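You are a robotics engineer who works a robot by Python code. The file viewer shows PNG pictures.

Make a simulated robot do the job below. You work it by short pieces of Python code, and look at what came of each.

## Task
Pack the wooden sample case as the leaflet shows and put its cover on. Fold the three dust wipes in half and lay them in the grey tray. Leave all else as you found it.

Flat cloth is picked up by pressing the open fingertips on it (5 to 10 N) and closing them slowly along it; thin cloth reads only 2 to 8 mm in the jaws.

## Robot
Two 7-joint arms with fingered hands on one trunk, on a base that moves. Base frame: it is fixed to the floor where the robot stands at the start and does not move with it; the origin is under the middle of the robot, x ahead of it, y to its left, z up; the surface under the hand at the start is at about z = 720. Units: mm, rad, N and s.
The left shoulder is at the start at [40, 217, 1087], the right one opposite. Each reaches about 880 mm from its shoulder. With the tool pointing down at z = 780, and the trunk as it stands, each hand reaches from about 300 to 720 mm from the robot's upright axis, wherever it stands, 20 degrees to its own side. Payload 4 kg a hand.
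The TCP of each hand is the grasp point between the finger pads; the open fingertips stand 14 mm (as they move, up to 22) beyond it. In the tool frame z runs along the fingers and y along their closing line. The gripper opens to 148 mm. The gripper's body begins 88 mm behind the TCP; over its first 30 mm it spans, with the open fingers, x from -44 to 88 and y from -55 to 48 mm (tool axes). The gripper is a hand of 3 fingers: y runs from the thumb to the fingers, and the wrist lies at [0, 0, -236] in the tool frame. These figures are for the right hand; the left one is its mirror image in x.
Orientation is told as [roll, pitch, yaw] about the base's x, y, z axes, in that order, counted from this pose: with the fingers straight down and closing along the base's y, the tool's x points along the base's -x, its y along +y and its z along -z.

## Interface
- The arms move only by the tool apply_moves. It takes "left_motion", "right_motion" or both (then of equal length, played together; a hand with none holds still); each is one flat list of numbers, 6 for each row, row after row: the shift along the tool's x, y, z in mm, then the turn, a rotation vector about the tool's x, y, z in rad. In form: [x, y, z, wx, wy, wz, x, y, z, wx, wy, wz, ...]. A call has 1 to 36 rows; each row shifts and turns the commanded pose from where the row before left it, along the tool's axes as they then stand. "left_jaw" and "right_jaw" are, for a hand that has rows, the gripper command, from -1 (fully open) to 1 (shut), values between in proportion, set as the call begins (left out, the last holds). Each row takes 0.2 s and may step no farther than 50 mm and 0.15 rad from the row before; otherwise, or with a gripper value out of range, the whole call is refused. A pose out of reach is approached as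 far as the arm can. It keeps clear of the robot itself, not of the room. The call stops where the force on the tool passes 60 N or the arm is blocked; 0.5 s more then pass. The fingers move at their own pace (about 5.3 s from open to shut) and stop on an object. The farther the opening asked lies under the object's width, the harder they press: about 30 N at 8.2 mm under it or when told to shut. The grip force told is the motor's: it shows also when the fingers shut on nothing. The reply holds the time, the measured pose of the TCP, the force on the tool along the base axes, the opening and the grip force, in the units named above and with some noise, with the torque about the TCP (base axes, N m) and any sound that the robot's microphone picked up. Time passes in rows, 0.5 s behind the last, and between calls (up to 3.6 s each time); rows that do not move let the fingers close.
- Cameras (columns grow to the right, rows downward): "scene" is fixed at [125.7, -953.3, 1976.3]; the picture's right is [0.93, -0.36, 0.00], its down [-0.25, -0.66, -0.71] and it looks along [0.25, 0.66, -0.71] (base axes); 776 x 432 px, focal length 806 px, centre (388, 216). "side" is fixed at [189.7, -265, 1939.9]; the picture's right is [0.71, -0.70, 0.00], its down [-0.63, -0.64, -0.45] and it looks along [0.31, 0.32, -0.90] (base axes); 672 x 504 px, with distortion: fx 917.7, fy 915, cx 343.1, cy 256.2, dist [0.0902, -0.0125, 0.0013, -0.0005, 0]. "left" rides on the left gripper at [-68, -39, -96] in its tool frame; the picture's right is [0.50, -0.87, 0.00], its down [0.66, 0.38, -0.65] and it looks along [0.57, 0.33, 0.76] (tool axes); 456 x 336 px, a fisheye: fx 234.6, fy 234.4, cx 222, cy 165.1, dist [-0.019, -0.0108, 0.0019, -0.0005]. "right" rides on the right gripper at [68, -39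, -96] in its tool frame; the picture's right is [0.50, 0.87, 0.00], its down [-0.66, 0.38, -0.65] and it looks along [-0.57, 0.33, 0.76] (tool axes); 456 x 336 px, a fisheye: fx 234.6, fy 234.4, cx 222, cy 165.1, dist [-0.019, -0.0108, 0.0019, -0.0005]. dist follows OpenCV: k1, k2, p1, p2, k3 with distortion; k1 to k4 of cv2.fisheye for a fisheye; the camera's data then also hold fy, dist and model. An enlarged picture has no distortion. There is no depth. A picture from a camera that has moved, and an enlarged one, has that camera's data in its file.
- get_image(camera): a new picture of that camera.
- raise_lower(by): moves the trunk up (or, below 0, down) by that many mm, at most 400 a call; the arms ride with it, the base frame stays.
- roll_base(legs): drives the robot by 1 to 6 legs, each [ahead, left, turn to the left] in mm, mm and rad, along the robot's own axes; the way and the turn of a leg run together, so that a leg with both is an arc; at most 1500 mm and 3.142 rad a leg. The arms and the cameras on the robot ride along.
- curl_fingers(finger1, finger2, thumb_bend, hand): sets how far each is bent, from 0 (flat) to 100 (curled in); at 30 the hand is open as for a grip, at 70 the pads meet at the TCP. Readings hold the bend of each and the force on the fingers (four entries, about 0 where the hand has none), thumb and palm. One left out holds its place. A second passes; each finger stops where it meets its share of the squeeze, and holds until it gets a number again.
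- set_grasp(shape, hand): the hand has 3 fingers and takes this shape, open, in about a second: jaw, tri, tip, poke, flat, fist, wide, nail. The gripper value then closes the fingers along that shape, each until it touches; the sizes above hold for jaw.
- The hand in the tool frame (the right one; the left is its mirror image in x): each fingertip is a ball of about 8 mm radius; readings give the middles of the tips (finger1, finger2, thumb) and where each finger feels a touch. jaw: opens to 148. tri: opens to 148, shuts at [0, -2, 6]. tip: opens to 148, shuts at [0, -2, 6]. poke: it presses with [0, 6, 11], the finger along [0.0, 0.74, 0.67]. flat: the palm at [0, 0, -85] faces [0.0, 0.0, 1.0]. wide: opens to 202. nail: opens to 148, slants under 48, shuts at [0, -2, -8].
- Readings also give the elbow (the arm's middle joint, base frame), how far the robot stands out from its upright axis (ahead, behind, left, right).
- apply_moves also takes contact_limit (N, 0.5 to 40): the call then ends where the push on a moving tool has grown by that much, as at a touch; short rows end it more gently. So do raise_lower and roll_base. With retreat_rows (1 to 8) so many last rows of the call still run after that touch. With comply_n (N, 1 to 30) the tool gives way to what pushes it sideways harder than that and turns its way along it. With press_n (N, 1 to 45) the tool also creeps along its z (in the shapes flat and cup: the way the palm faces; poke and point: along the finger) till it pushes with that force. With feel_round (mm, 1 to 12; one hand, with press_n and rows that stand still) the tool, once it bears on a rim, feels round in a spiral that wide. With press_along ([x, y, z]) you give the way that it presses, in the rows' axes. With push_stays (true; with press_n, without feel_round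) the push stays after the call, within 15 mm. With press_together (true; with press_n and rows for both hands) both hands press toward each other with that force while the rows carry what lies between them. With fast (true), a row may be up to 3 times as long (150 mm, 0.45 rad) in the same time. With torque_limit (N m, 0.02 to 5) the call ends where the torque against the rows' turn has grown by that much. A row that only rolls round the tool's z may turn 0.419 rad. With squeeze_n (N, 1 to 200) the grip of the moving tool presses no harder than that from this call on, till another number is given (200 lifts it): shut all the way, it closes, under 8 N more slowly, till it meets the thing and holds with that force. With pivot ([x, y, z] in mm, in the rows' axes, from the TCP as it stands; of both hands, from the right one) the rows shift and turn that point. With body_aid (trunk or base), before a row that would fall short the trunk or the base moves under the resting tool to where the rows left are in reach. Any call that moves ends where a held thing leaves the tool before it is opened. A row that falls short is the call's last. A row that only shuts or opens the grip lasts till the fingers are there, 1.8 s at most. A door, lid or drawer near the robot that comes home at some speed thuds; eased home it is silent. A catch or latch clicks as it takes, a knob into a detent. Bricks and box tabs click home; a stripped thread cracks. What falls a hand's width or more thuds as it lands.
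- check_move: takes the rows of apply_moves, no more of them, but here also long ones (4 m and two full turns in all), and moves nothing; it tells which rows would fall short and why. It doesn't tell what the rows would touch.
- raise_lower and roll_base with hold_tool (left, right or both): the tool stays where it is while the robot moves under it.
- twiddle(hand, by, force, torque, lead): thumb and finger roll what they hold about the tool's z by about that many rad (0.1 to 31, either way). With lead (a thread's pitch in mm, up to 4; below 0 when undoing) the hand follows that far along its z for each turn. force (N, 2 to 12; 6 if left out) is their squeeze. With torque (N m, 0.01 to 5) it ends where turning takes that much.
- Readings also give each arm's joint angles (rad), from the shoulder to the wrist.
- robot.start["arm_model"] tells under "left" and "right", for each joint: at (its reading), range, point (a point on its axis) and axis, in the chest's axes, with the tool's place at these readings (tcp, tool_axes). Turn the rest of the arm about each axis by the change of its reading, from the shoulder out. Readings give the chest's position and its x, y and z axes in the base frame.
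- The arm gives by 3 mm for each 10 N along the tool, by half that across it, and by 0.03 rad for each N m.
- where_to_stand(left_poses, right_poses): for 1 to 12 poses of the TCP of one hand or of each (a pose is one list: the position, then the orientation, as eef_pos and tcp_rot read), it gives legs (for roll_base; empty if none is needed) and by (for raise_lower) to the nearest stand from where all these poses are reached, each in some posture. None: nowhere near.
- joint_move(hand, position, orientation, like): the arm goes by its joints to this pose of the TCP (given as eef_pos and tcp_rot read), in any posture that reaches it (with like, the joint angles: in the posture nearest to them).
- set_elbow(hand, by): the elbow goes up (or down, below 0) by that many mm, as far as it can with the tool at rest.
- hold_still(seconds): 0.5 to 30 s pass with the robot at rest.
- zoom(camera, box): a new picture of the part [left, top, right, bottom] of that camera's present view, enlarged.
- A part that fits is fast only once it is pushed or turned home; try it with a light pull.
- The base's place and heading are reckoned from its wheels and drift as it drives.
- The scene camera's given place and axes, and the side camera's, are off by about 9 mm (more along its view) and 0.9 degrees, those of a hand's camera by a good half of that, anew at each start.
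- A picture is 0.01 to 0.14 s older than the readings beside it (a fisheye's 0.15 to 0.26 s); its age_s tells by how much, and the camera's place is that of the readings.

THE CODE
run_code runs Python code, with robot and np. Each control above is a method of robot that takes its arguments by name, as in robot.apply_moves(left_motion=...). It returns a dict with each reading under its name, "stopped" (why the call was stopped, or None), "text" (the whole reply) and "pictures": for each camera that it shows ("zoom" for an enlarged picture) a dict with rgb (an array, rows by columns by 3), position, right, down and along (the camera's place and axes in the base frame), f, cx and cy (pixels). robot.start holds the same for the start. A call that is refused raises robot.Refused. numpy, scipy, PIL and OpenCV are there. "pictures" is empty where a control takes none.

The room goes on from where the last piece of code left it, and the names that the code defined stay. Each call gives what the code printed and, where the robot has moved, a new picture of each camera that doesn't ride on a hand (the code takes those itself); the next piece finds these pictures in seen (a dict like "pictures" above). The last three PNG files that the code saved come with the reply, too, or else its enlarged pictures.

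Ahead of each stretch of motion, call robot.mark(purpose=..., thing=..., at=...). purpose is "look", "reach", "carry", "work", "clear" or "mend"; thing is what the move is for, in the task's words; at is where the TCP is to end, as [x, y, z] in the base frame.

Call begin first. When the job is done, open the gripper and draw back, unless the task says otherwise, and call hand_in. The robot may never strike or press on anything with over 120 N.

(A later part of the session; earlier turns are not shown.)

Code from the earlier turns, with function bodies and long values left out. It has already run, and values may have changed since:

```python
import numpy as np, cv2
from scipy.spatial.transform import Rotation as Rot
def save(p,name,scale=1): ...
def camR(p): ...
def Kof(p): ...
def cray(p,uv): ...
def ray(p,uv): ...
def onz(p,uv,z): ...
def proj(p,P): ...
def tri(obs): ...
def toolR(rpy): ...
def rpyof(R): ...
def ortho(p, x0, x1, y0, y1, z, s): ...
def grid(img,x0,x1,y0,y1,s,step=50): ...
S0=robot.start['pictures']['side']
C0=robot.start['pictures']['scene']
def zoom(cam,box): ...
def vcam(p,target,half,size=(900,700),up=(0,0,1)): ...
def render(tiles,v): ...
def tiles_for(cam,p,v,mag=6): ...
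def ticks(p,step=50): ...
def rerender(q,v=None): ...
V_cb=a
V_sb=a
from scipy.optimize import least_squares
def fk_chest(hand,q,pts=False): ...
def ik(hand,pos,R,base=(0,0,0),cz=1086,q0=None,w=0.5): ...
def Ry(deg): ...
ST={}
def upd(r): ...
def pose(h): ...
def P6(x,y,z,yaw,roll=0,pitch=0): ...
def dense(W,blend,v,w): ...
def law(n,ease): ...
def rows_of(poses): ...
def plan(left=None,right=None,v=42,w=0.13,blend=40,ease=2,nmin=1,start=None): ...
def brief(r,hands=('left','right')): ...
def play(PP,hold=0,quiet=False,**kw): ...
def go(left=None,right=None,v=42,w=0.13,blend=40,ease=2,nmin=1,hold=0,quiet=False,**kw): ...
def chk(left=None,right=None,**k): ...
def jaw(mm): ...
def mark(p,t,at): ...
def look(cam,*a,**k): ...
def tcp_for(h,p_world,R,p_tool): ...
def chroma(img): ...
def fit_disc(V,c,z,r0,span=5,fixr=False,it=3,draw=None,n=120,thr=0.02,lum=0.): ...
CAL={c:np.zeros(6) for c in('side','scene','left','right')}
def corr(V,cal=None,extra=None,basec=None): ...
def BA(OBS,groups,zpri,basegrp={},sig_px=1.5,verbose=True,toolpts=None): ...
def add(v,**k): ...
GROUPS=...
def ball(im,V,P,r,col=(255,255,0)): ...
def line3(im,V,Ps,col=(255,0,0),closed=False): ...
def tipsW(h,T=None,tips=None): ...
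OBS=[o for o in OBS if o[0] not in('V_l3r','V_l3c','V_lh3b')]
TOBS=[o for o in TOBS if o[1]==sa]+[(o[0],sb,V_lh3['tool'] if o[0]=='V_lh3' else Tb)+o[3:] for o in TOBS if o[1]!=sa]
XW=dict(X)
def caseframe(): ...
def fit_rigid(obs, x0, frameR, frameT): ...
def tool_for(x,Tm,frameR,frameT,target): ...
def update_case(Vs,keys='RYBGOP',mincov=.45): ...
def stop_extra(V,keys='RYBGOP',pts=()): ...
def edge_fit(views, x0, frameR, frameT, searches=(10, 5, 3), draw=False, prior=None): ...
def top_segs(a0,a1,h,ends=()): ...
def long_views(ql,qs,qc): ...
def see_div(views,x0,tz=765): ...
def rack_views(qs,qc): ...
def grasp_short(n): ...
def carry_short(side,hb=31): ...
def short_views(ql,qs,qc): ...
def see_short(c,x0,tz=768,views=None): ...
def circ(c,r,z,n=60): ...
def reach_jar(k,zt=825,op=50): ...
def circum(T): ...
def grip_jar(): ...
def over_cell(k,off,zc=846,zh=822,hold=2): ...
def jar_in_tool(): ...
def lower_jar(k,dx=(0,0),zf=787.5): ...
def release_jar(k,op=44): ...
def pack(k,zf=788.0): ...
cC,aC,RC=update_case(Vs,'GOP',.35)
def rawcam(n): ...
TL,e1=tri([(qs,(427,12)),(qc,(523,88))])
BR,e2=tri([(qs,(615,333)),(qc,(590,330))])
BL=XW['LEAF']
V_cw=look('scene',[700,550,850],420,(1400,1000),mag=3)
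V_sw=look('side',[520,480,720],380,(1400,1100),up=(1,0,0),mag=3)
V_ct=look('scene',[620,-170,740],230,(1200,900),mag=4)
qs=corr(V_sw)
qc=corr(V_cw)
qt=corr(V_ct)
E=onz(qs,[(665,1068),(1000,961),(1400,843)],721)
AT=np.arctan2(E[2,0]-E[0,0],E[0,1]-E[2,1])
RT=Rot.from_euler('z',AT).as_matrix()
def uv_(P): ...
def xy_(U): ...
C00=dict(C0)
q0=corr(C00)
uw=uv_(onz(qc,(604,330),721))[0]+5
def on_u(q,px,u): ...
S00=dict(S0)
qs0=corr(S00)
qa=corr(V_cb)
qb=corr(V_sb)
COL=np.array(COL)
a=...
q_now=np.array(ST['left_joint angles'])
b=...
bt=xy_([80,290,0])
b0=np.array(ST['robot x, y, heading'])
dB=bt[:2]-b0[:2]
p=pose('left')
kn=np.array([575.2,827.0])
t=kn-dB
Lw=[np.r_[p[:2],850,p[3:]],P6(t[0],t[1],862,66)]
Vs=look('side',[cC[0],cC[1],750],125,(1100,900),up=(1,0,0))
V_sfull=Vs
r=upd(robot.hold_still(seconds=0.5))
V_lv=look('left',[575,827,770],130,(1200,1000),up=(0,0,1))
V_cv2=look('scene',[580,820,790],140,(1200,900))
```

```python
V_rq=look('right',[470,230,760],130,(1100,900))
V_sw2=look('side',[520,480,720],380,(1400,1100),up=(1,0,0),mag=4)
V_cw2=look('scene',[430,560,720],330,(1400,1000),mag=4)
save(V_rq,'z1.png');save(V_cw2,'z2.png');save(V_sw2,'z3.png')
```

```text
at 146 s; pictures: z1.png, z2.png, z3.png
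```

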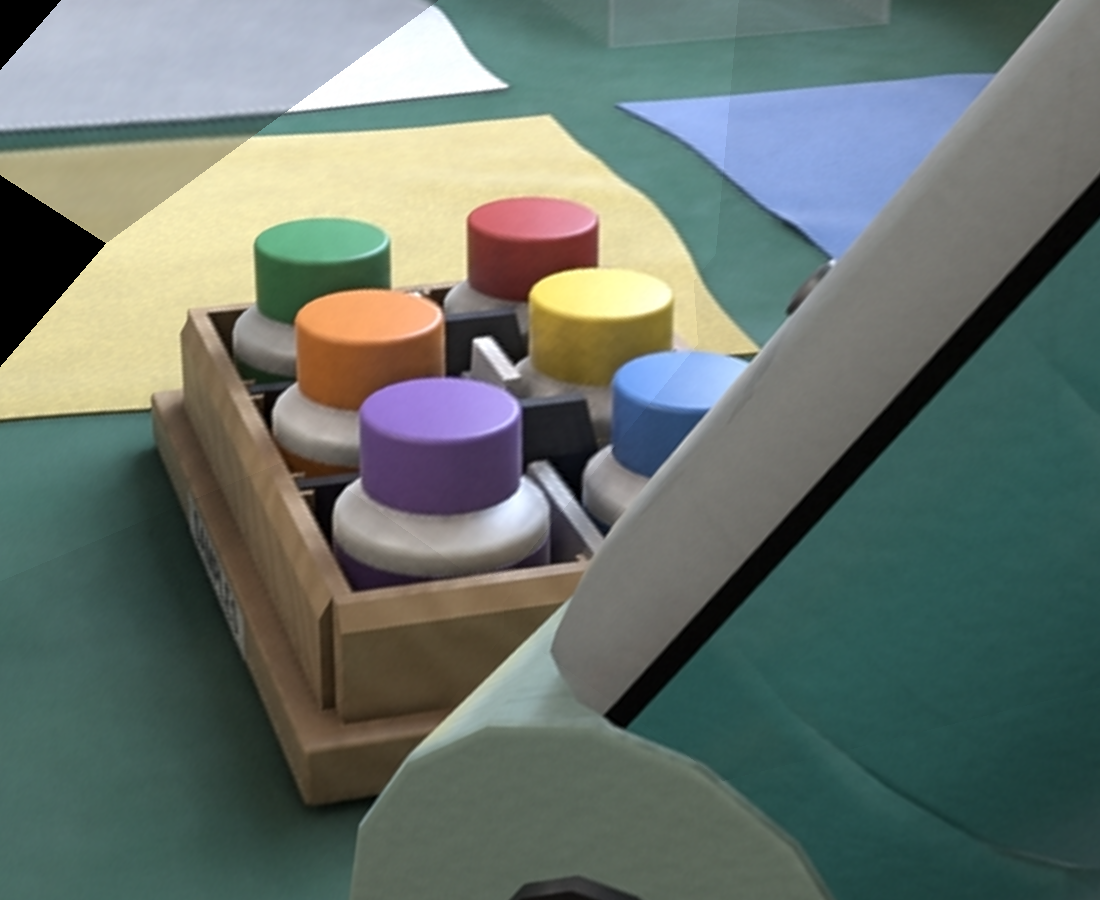

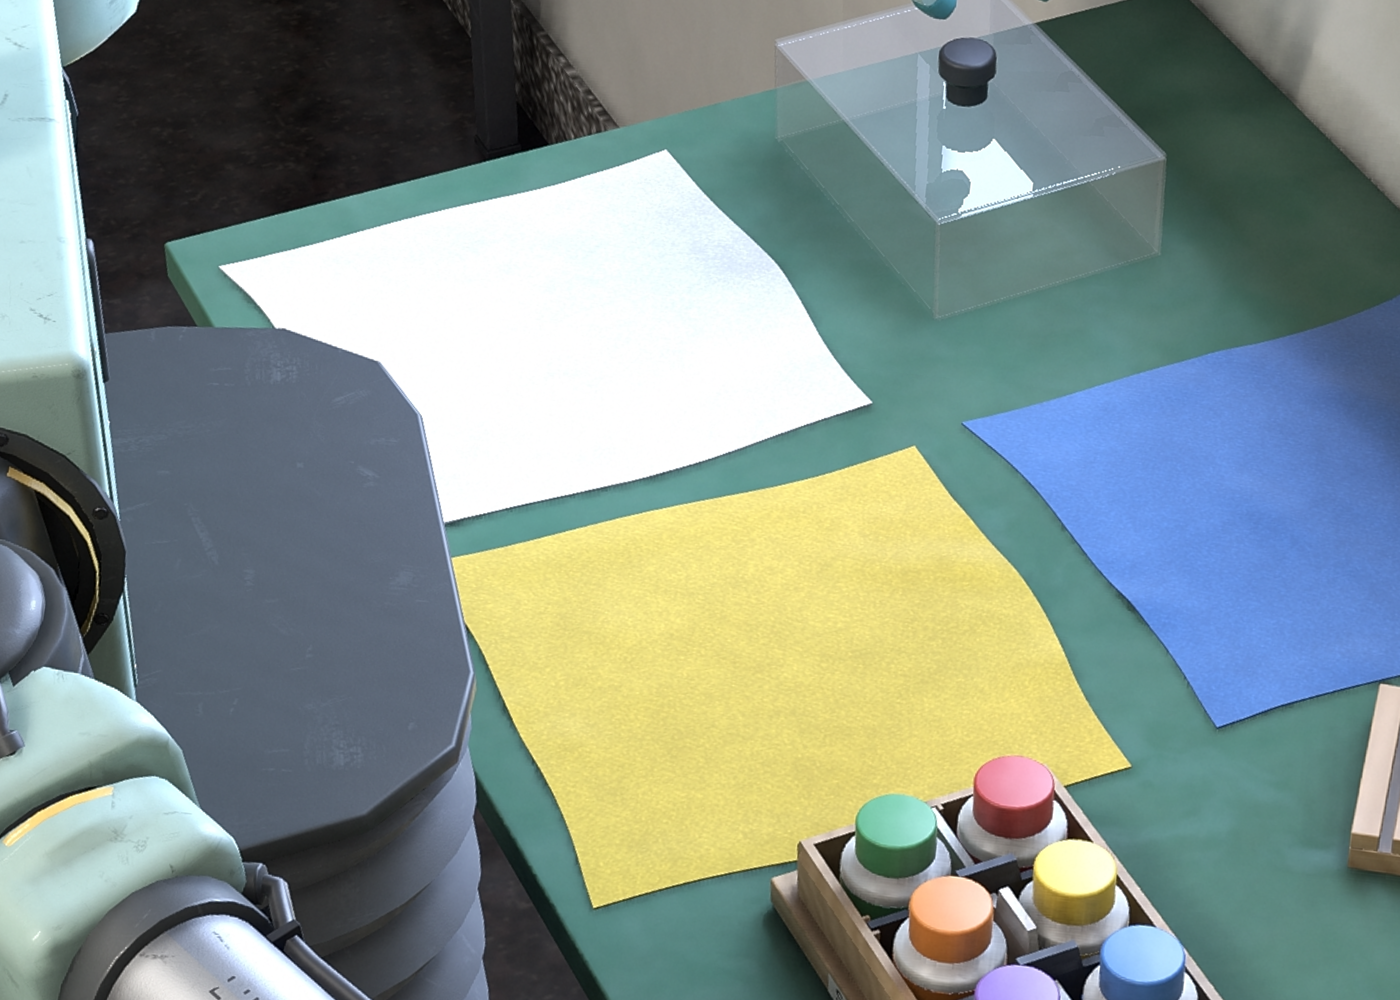

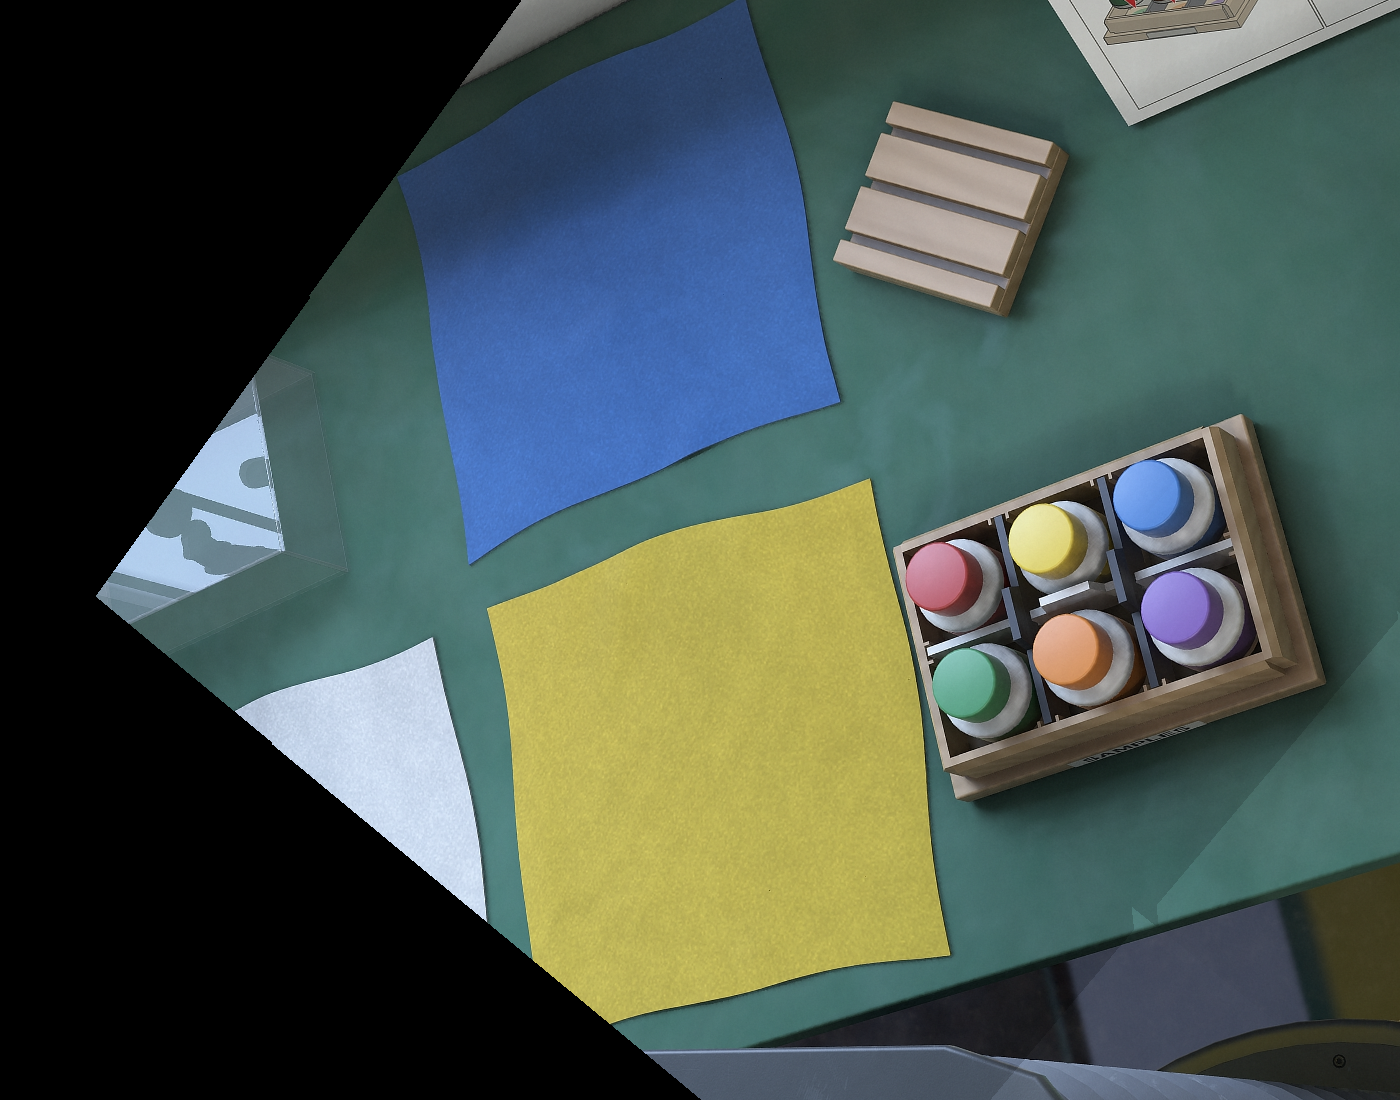

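```python
add('V_lv',C_NR=(232,155),C_NL=(1028,273),C_FL=(1017,894),C_FR=(6,699),YFL=(99,113),WFR=(217,121),BNL=(84,184),KNOB=(557,405,3))
add('V_cv2',C_NL=(355,449),C_FL=(826,308),C_NR=(724,834),KNOB=(778,460,2))
add('V_sv',C_NR=(593,541),WFR=(970,746),BNL=(1055,561))
add('V_cw2',C_NL=(776,44),C_NR=(938,219),C_FR=(1166,157),WFR=(872,403),YFL=(915,446),BNL=(962,422),BNR=(1218,727),YFR=(1131,766),YNR=(593,908),KNOB=(967,55))
add('V_sw2',WFR=(433,638),YFL=(487,608),BNL=(469,564),BNR=(840,402),YFR=(871,479),YNR=(950,956))
add('V_sfull',J_NR=(927,558),J_NL=(263,765),cP=(748,457),cG=(298,607),cR=(247,375),cO=(515,539),cY=(470,301))
add('V_cw2',J_NL=(814,845),cG=(895,816),cR=(1013,777),cO=(951,899),cY=(1074,862))
add('V_rq',J_NR=(352,592),J_NL=(207,314),cP=(441,409),cG=(322,241),cR=(533,216),cO=(370,316),cY=(601,292),WFR=(510,87),YFL=(551,115),BNL=(615,104))
GROUPS['cloth']=['YFR','BNR','YFL','WFR','BNL','YNR'];GROUPS['cov']=['C_NR','C_NL','C_FL','C_FR'];GROUPS['rim']+=['J_NR','J_NL'];GROUPS['cap2']=['cP','cG','cR','cO','cY']
tq=V_lv['t'];BG={('right',0.0):0,('left',tq):1,('right',tq):1}
cal,ex,bs,X,gz,sd=BA(OBS,GROUPS,{'cloth':(721.8,1)},BG,TOBS=TOBS)
for k in X:
    if k[0] in 'CcJK' and k[:2]!='K_' or k in GROUPS['cloth']: print(k,X[k],sd[3][k])
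save(np.zeros((4,4,3)),'z1.png')
```

```text
rms px 1.7555516547358734
  big V_cw2 C_NL [-1.01 -3.45]
  big V_cw2 KNOB [ 0.19 -3.12]
  big V_cw2 cG [0.3  4.25]
  big V_cw2 cR [0.73 4.13]
  big V_cw2 cO [-0.08  4.29]
  big V_cw2 cY [0.52 4.22]
  big V_sj jP [-3.18 -0.67]
  big V_ch2 tool(17.4, 10.05, 6.4) [-1.05 -4.41]
  big V_ch2 tool(-17.4, 10.05, 6.4) [-0.59  3.59]
  big V_sh2 tool(-17.4, 10.05, 6.4) [1.66 6.24]
  big V_sh3 tool(0, -20.1, 6.4) [ 3.01 -0.43]
  big V_ch3 tool(0, -20.1, 6.4) [ 2.33 -1.99]
  big V_ch3 tool(17.4, 10.05, 6.4) [ -3.74 -10.76]
  big V_lh3 tool(17.4, 10.05, 6.4) [1.31 3.1 ]
  big V_lh3 tool(0, -20.1, 6.4) [-6.86 -4.85]
side [-2.05  2.44 -6.12] [ 0.1  -0.11  0.  ] +- [2.66 2.34 2.73] [0.11 0.12 0.11]
scene [-6.12 -5.78  9.06] [0.72 0.76 0.78] +- [3.25 2.65 3.18] [0.07 0.09 0.12]
left [-1.79 -0.08 -0.97] [ 0.56 -0.16  0.29] +- [0.39 0.37 0.42] [0.11 0.11 0.12]
right [-0.31  2.84  2.82] [ 0.34 -0.11 -0.01] +- [1.26 1.24 0.92] [0.1  0.12 0.13]
('left', 1.9) [-0.45 -0.6   0.04] [-0.02  0.03 -0.04]
('left', 5.5) [ 0.34  0.08 -0.53] [0.   0.04 0.05]
('left', 7.9) [0.38 0.02 0.47] [ 0.04 -0.04 -0.01]
('left', 16.0) [-0.13  0.5   0.27] [ 0.01  0.01 -0.01]
('left', 146.3) [-0.07 -0.16 -0.34] [-0.01 -0.04 -0.01]
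('right', 0.0) [-0.02  0.   -0.49] [ 0. -0.  0.]
('right', 1.9) [ 0.01 -0.08 -0.33] [-0.04 -0.02  0.01]
('right', 146.3) [0.04 0.27 0.67] [-0.    0.01 -0.01]
{0: array([-0.91,  0.  ,  0.  ]), 1: array([-1.21,  4.57,  0.  ])} {'cap': np.float64(772.5), 'cap2': np.float64(789.56), 'cloth': np.float64(722.18), 'cov': np.float64(782.5), 'dtop': np.float64(758.3), 'floor': np.float64(736.71), 'rack': np.float64(741.11), 'rim': np.float64(762.47), 'ttop': np.float64(771.39)}
BNL [528.29 634.97 722.18] [0.84 0.91 0.56]
BNR [588.65 393.83 722.16] [0.55 0.55 0.55]
C_FL [614.84 934.41 782.51] [1.43 1.38 0.67]
C_FR [661.84 753.86 782.48] [1.09 1.17 0.66]
C_NL [489.07 901.38 782.5 ] [1.35 1.32 0.66]
C_NR [535.16 721.06 782.52] [0.97 1.   0.63]
J_NL [386.8  313.4  762.48] [0.58 0.69 0.58]
J_NR [422.69 153.88 762.51] [0.63 0.69 0.58]
KNOB [575.19 827.99 809.85] [1.21 1.25 0.84]
WFR [488.93 659.36 722.25] [0.88 0.95 0.57]
YFL [502.07 621.76 722.15] [0.86 0.98 0.56]
YFR [544.12 376.28 722.17] [0.56 0.63 0.57]
YNR [295.09 335.17 722.18] [0.82 1.01 0.57]
cG [417.28 292.21 789.55] [0.56 0.71 0.65]
cO [428.54 239.64 789.55] [0.56 0.69 0.65]
cP [442.43 184.59 789.52] [0.6  0.69 0.66]
cR [471.04 305.64 789.61] [0.55 0.7  0.65]
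cY [482.98 250.7  789.57] [0.55 0.66 0.65]
at 146 s; pictures: none, as the robot has not moved
```

```python
CAL.update(cal);XW.update(X)
DR=dict(b=np.array(ST['robot x, y, heading'][:2]),c=bs[1].copy());print(DR, np.degrees(DR['c'][2]))
def to_world(T):
    T=np.array(T,float).copy();E=Rot.from_euler('z',DR['c'][2]).as_matrix()[:2,:2];T[:2]=DR['b']+E@(T[:2]-DR['b'])+DR['c'][:2]
    if len(T)==6: T[5]+=DR['c'][2]
    return T
def to_rep(T):
    T=np.array(T,float).copy();E=Rot.from_euler('z',-DR['c'][2]).as_matrix()[:2,:2];T[:2]=DR['b']+E@(T[:2]-DR['c'][:2]-DR['b'])
    if len(T)==6: T[5]-=DR['c'][2]
    return T
def corrw(V,extra=None):
    if V['cam'] in('side','scene'): return corr(V)
    W=dict(V);W['base']=np.r_[DR['b'],0];return corr(W,extra=extra,basec=DR['c'])
CC=np.array([XW[k] for k in GROUPS['cov']]);cv=CC.mean(0);d=XW['C_NL']+XW['C_FL']-XW['C_NR']-XW['C_FR'];aV=np.degrees(np.arctan2(-d[0],d[1]));print(cv,aV)
g=to_rep(P6(cv[0],cv[1],809.5,66));print(g)
mark('reach','cover',g)
M=g.copy();M[2]=840
r=go(left=[M,g],v=14,blend=12,hold=1)
V=look('left',[*g[:2],800],55,(1000,800));save(V,'z1.png',0.7)
V=look('scene',[*cv[:2],810],55,(1000,800));save(V,'z2.png',0.7)
```

```text
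{'b': array([  9.5, 296.8]), 'c': array([-1.21,  4.57,  0.  ])} 0.24881807430437186
[575.23 827.68 782.5 ] 14.464706429464508
[578.71 820.64 809.5    0.     0.     1.15]
left t=148.5 [578.5 820.8 809.4] [-0.11  0.   65.6 ] F [-0.6  0.   0.5] M [-0.01 -0.1   0.03] open 46.4 grip 0.1 q [ 1.44  0.94 -1.46  0.91 -2.22  1.85 -1.03]
at 149 s; pictures: scene, side, z1.png, z2.png
```

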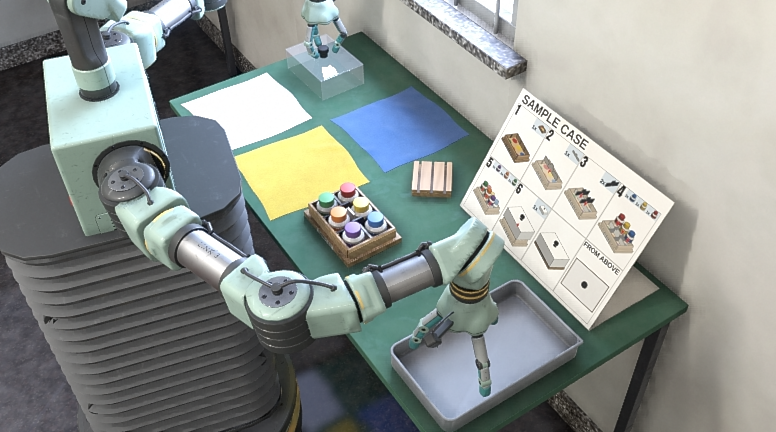

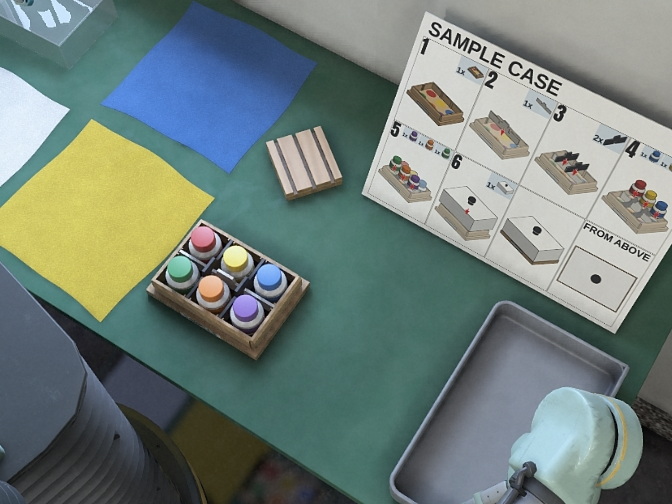

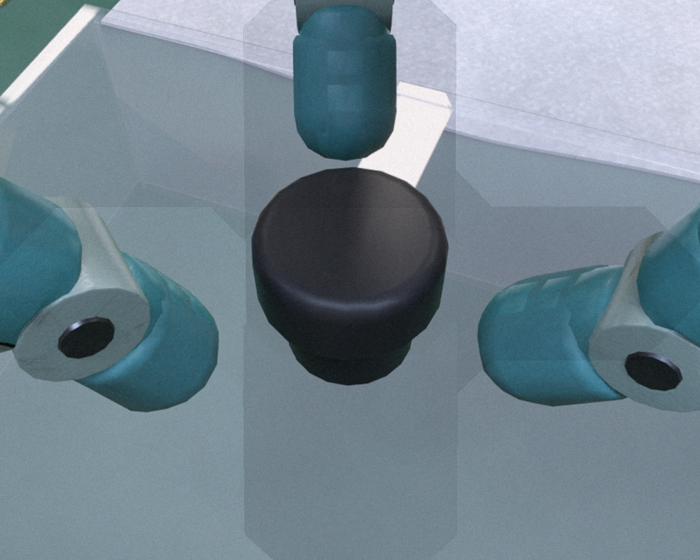

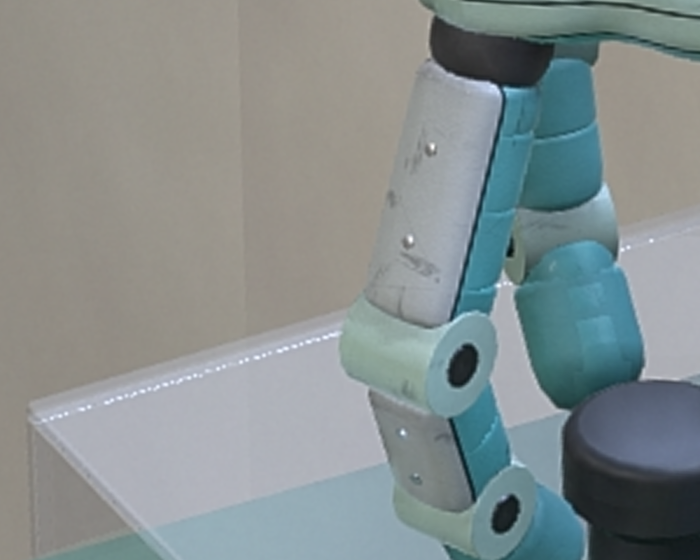

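```python
r=upd(robot.apply_moves(left_motion=[0.]*6,left_jaw=1,squeeze_n=26)); brief(r,('left',)); print(ST['left_fingertips'],circum(ST['left_fingertips']),ST['left_finger forces'])
assert 20<ST['left_opening']<34
p=pose('left');off=circum(ST['left_fingertips'])[0]*0.7
yaw=np.degrees(to_world(p)[5])+aC-aV
hw=tcp_for('left',[cC[0],cC[1],860],Ry(yaw),[off[0],off[1],0]);h=to_rep(P6(*hw,yaw));A=h.copy();A[2]=900
Lw=[np.r_[p[:2],900,p[3:]],A,h]
chk(left=Lw,v=30,blend=[55,14],ease=4)
mark('carry','cover',[h[0],h[1],825])
r=go(left=Lw,v=30,blend=[55,14],ease=4,hold=3);print(ST['left_fingertips'],ST.get('left_mean force'))
V_l20=look('left',[h[0],h[1],775],150,(1300,1100));V_s20=look('side',[cC[0],cC[1],785],135,(1300,1000),up=(1,0,0));V_c20=look('scene',[cC[0],cC[1],785],135,(1300,1000))
save(V_l20,'z1.png');save(V_s20,'z2.png');save(V_c20,'z3.png')
```

```text
left t=150.1 [578.8 820.6 808.7] [-0.11  0.   65.6 ] F [ 0.4 -0.3  0.4] M [-0.03 -0.01  0.02] open 25.4 grip 26.4 q [ 1.44  0.94 -1.46  0.91 -2.22  1.85 -1.03]
[[-17.5, 10.2, 5.5], [17.4, 9.8, 4.0], [-0.4, -17.7, 5.5]] (array([-0.15,  1.65]), np.float64(19.3478263110745)) [22.7, 21.2, 0.0, 0.0, 23.4, 0.0]
28 rows every row is in reach
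left fingertips at the last pose, as now bent (base frame): [[458.0, 259.0, 855.0], [443.0, 228.0, 855.0], [476.0, 231.0, 855.0]]
left t=157.1 [459.9 239.4 859.8] [ 0.   -0.23 64.23] F [-0.3  0.  -2. ] M [-0.01 -0.05  0.02] open 25.0 grip 26.0 q [ 1.44  0.1  -1.37  1.66 -2.47  2.21  0.32]
[[-17.5, 10.2, 5.5], [15.5, 10.1, 4.1], [-0.3, -17.0, 5.0]] [-0.31, 0.19, -1.76]
at 157 s; pictures: scene, side, z1.png, z2.png, z3.png
```

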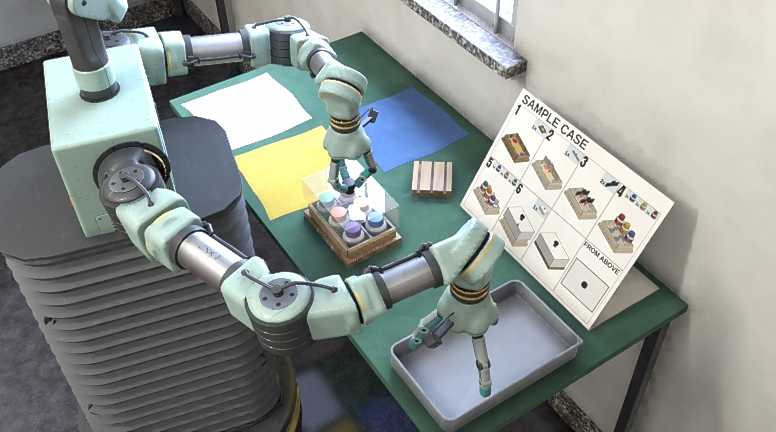

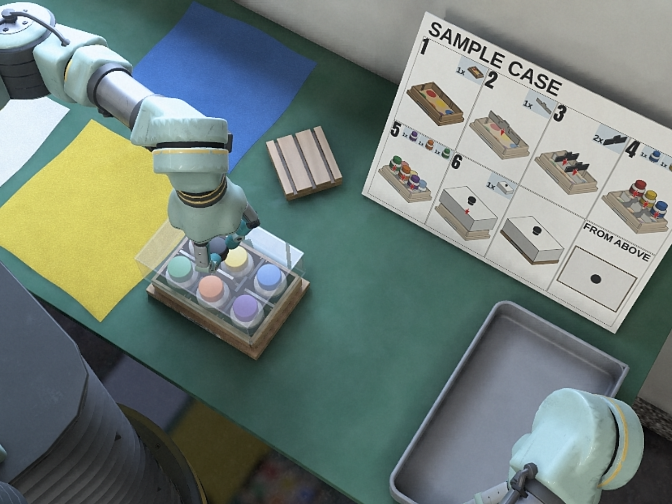

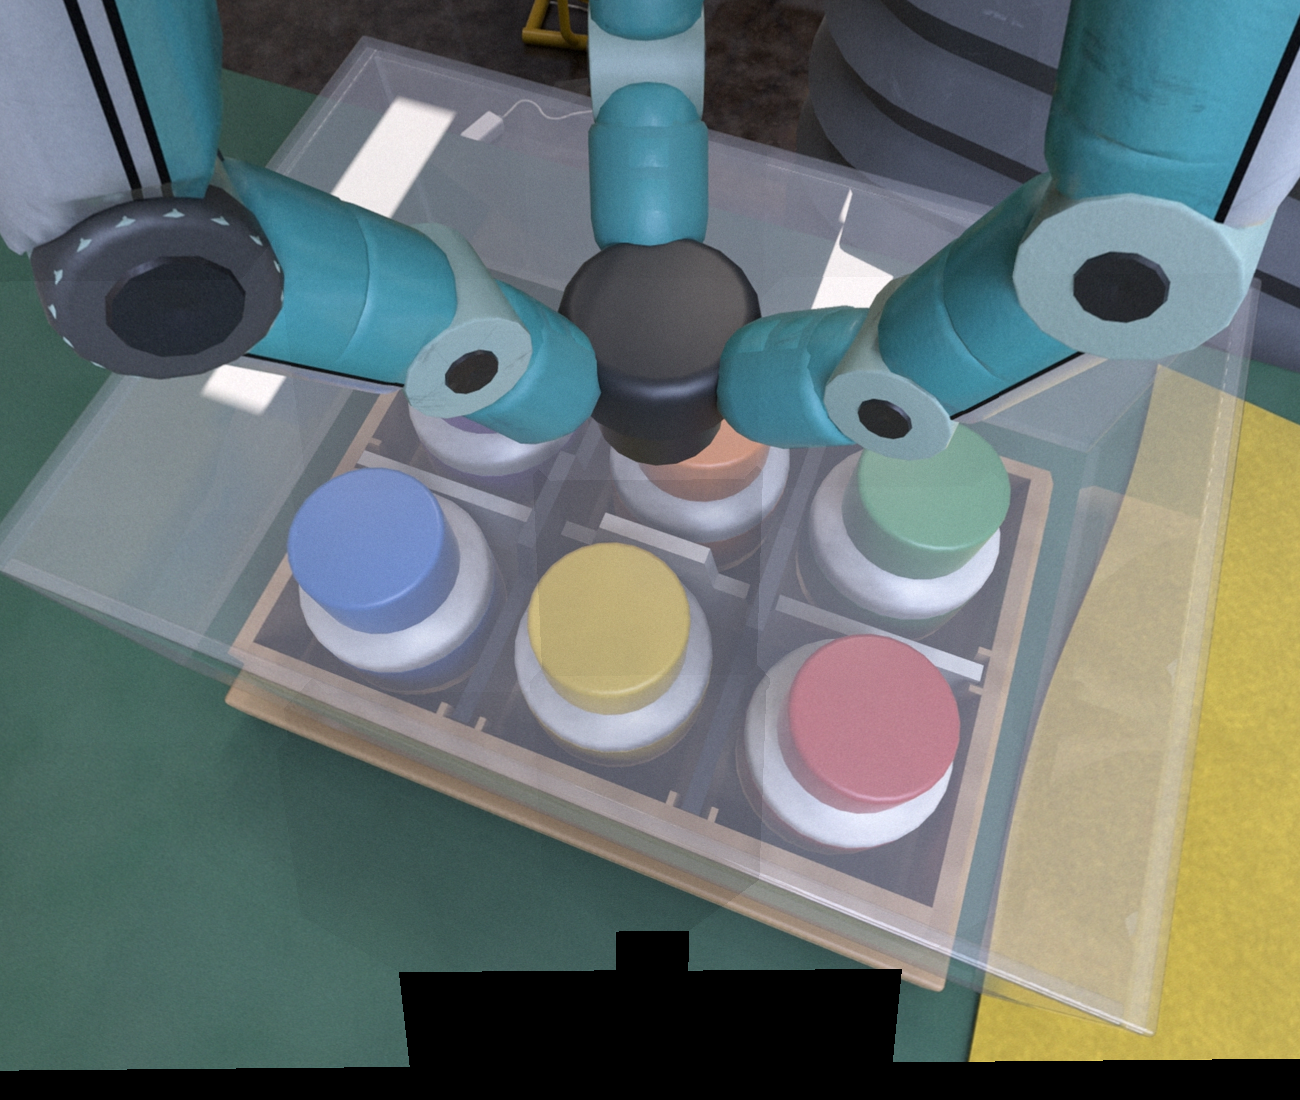

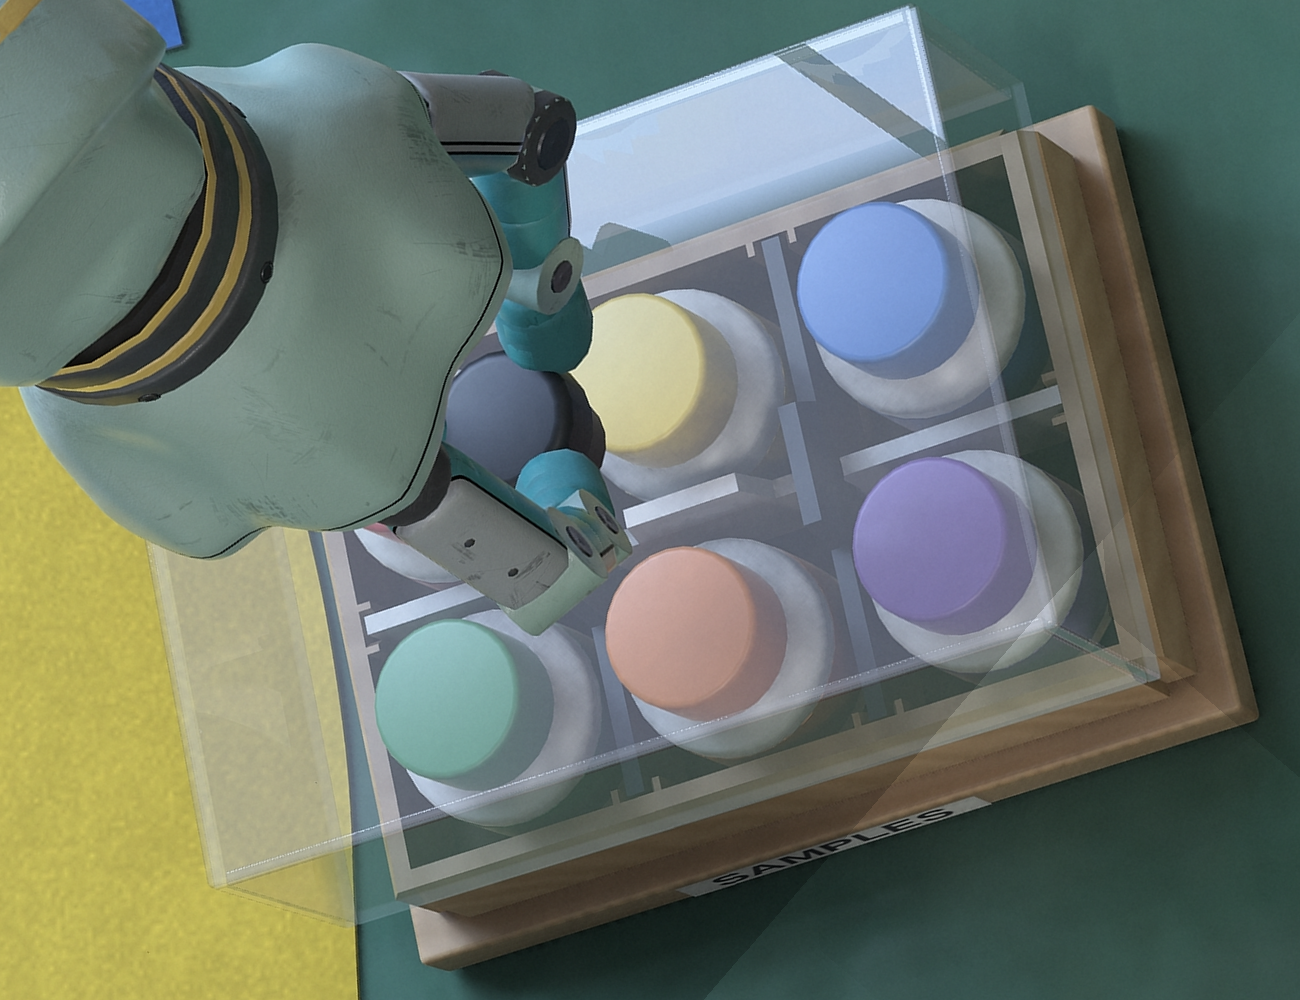

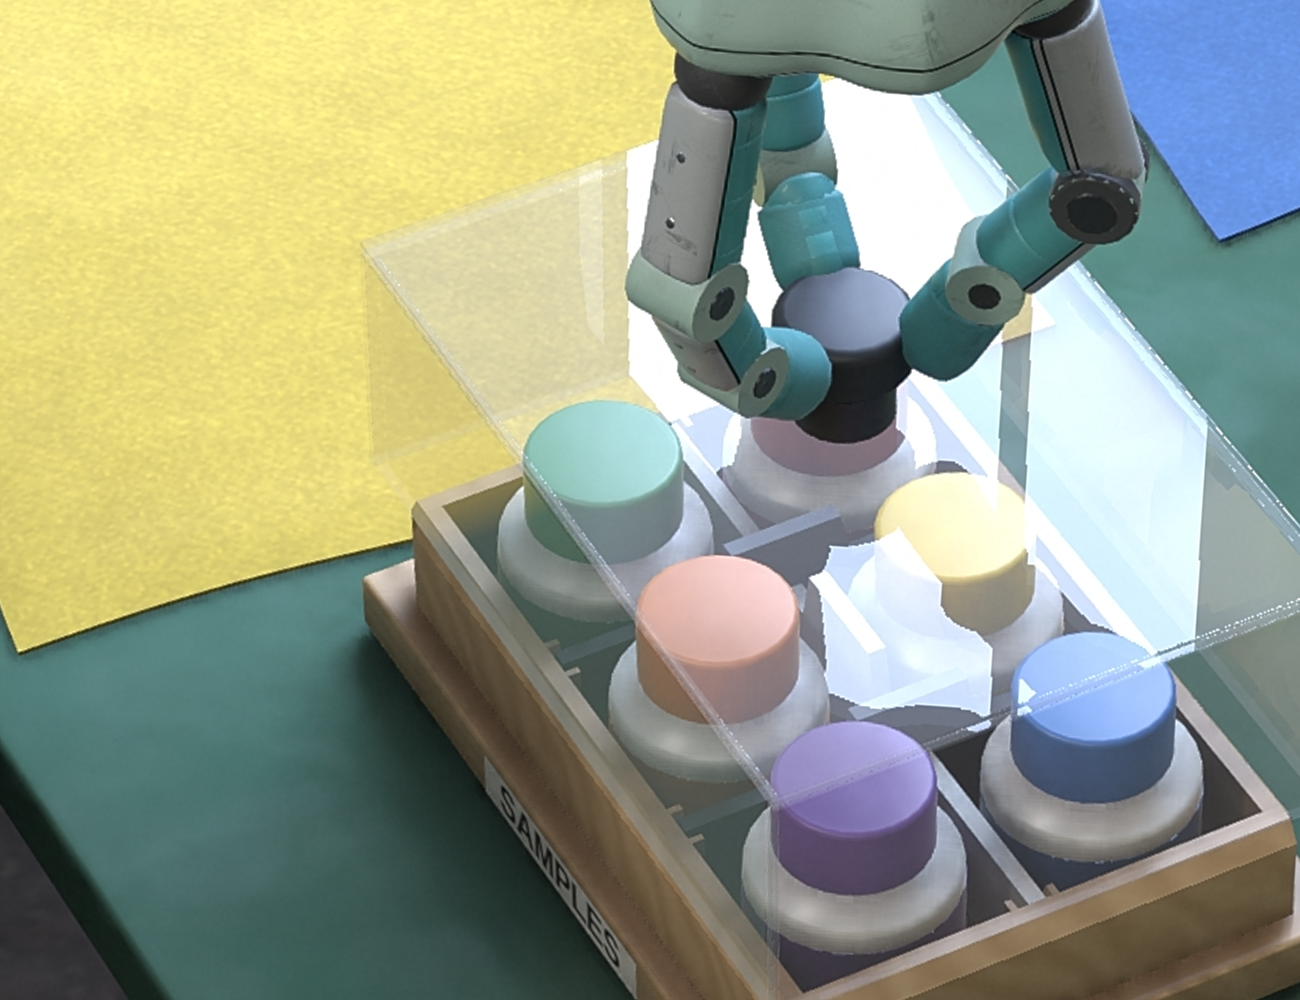

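```python
qs=corrw(V_s20);qc=corrw(V_c20)
# case pose from the inner rim corners
cp=[(corr(V_sfull),(53.85,81.7,25.7),(175,322)),(corr(V_sfull),(53.85,-81.7,25.7),(819,97)),(corr(V_sfull),(-53.85,81.7,25.7),(263,765)),(corr(V_sfull),(-53.85,-81.7,25.7),(927,558)),
    (qc,(-53.85,81.7,25.7),(443,506)),(qc,(53.85,-81.7,25.7),(1259,814)),(qs,(-53.85,81.7,25.7),(411,870)),(qs,(53.85,-81.7,25.7),(1004,156))]
xc=fit_rigid(cp,np.zeros(6),RC,cC)
cC2=cC+RC@np.r_[xc[:2],0];cC2[2]=736.7;RC2=RC@Rot.from_euler('z',xc[5]).as_matrix();print(cC2)
pts=[((53.85,81.7,25.7),(932,908)),((53.85,-81.7,25.7),(253,642)),((-53.85,81.7,25.7),(1030,481))]
def fe(e): q=corrw(V_l20,e);return np.r_[np.concatenate([(proj(q,cC2+RC2@np.array(P))-np.array(uv))/1.5 for P,uv in pts]),e/np.r_[[1.2]*3,[.002]*3]]
e20=least_squares(fe,np.zeros(6),x_scale='jac').x;print('extra',e20[:3],np.degrees(e20[3:]));ql=corrw(V_l20,e20)
a,b,H=65.15,93.15,61.5
obs=[(qs,(a,-b,H),(912,4)),(qs,(-a,b,H),(210,887)),(qs,(-a,-b,H),(1056,627)),(qs,(-a,-b,0),(1161,680)),(qs,(-a,b,0),(350,926)),(qs,(a,-b,0),(1022,86)),
(qc,(-a,b,H),(360,243)),(qc,(-a,-b,H),(772,801)),(qc,(-a,b,0),(370,462)),(ql,(-a,-b,H),(363,36)),(ql,(a,b,H),(1155,1035)),(ql,(-a,b,H),(1260,281))]
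xv=fit_rigid(obs,np.array([0,0,35,0,0,0.]),RC2,cC2)
Rv=Rot.from_euler('xyz',xv[3:]).as_matrix()
for sx in(-1,1):
    for sy in(-1,1): print(xv[:3]+Rv@[sx*a,sy*b,0])
for W,q,n in((V_s20,qs,'z1'),(V_l20,ql,'z2')):
    im=W['rgb'].copy()
    for z in(0,H): line3(im,q,[cC2+RC2@(xv[:3]+Rv@[sx*a,sy*b,z]) for sx,sy in((1,1),(1,-1),(-1,-1),(-1,1))],closed=True)
    save(im,n+'.png',0.8)
```

```text
pos [-0.15  0.09 -0.3 ] deg [ 0.29 -0.31 -0.12] sd [0.3  0.35 0.62] [0.24 0.34 0.12]
res [[-0.1, -0.3], [0.2, 3.5], [0.6, 0.1], [0.0, -0.5], [-0.8, -0.2], [1.8, -0.5], [0.4, -1.5], [-0.6, 1.2]]
[457.52 245.8  736.7 ]
extra [-0.06 -0.56 -0.18] [-0.    0.03 -0.03]
pos [ 0.01  1.24 32.64] deg [-0.11  0.41 -0.37] sd [0.17 0.2  0.27] [0.1  0.19 0.08]
res [[4.2, 1.1], [3.4, 0.4], [-0.5, -2.8], [2.0, -0.7], [0.8, 2.8], [4.4, -1.1], [0.0, 2.3], [0.3, 0.4], [-0.2, -1.7], [3.4, -1.5], [2.3, 2.7], [4.1, 0.6]]
[-65.73 -91.49  33.27]
[-64.54  94.8   32.93]
[ 64.56 -92.33  32.34]
[65.76 93.97 32.  ]
at 157 s; pictures: z1.png, z2.png
```

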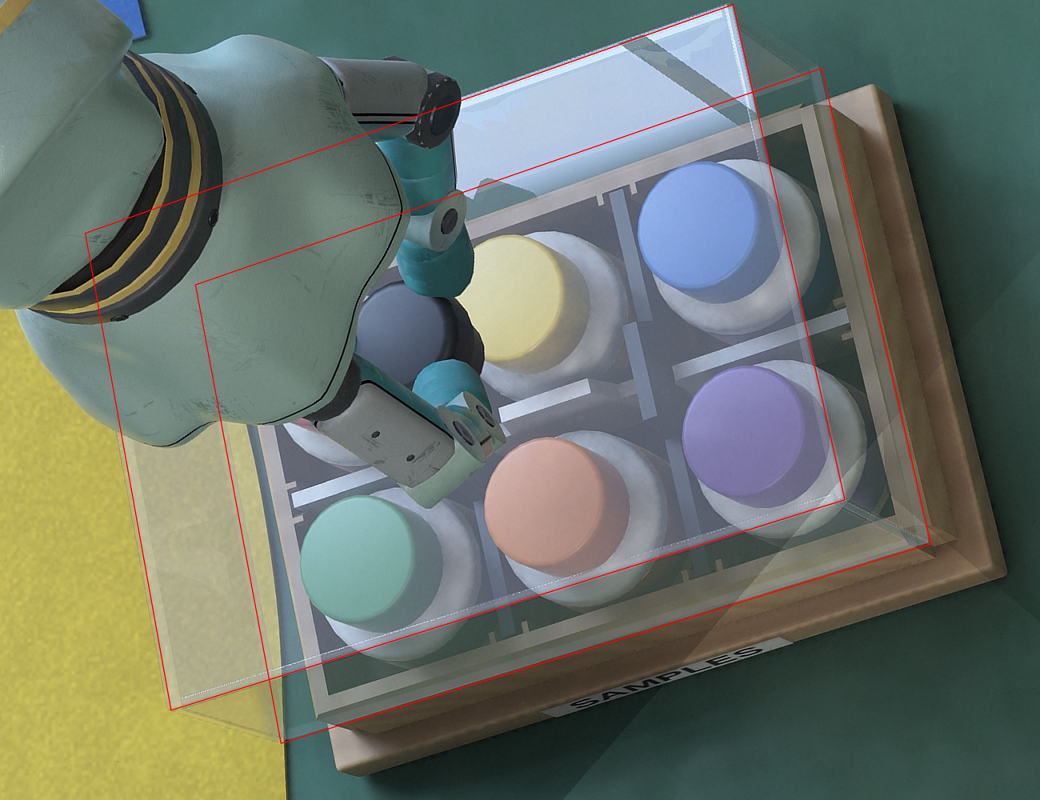

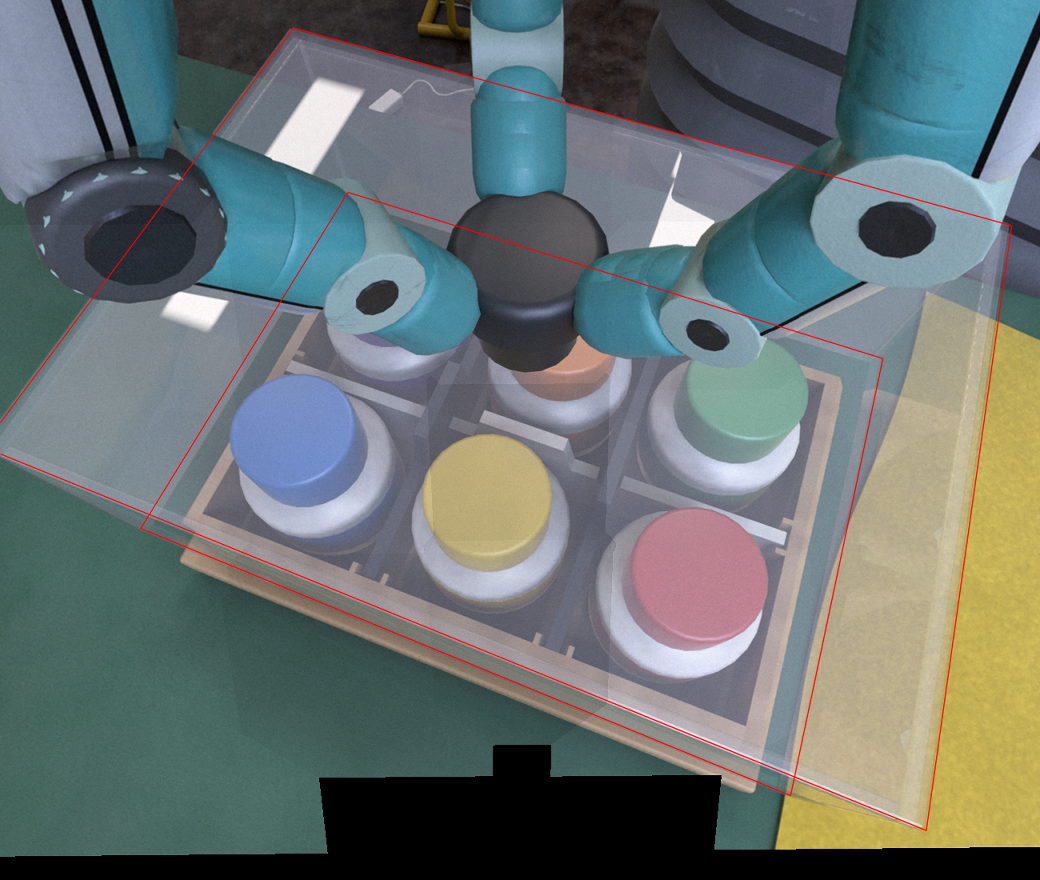

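```python
Tw=to_world(pose('left'));xv[1]+=0.2
A=to_rep(tool_for(xv,Tw,RC2,cC2,[0,0,27,0,0,0]));B=to_rep(tool_for(xv,Tw,RC2,cC2,[0,0,-1.2,0,0,0]));print(A,B)
r=go(left=[A,B],v=4,w=0.015,blend=2,ease=1,hold=2,contact_limit=7)
V_s21=look('side',[cC[0],cC[1],765],135,(1300,1000),up=(1,0,0));V_c21=look('scene',[cC[0],cC[1],765],135,(1300,1000))
for W,n in((V_s21,'z1'),(V_c21,'z2')):
    im=W['rgb'].copy();q=corrw(W)
    for z in(0,H):
        for sx,sy in((1,1),(1,-1),(-1,-1),(-1,1)):
            u=proj(q,cC2+RC2@[sx*a,sy*b,z]);cv2.circle(im,(int(round(u[0])),int(round(u[1]))),3,(255,0,0),1)
    save(im,n+'.png')
```

```text
[459.61 237.7  854.17  -0.    -0.01   1.13] [459.61 237.7  825.97  -0.    -0.01   1.13]
left t=159.7 [459.7 237.3 827.7] [-0.11 -0.23 64.23] F [ 0.2 -1.3  2. ] M [ 0.01 -0.05  0.03] open 25.0 grip 25.9 q [ 1.4   0.1  -1.42  1.65 -2.47  2.13  0.36]
at 160 s; pictures: scene, side, z1.png, z2.png
```

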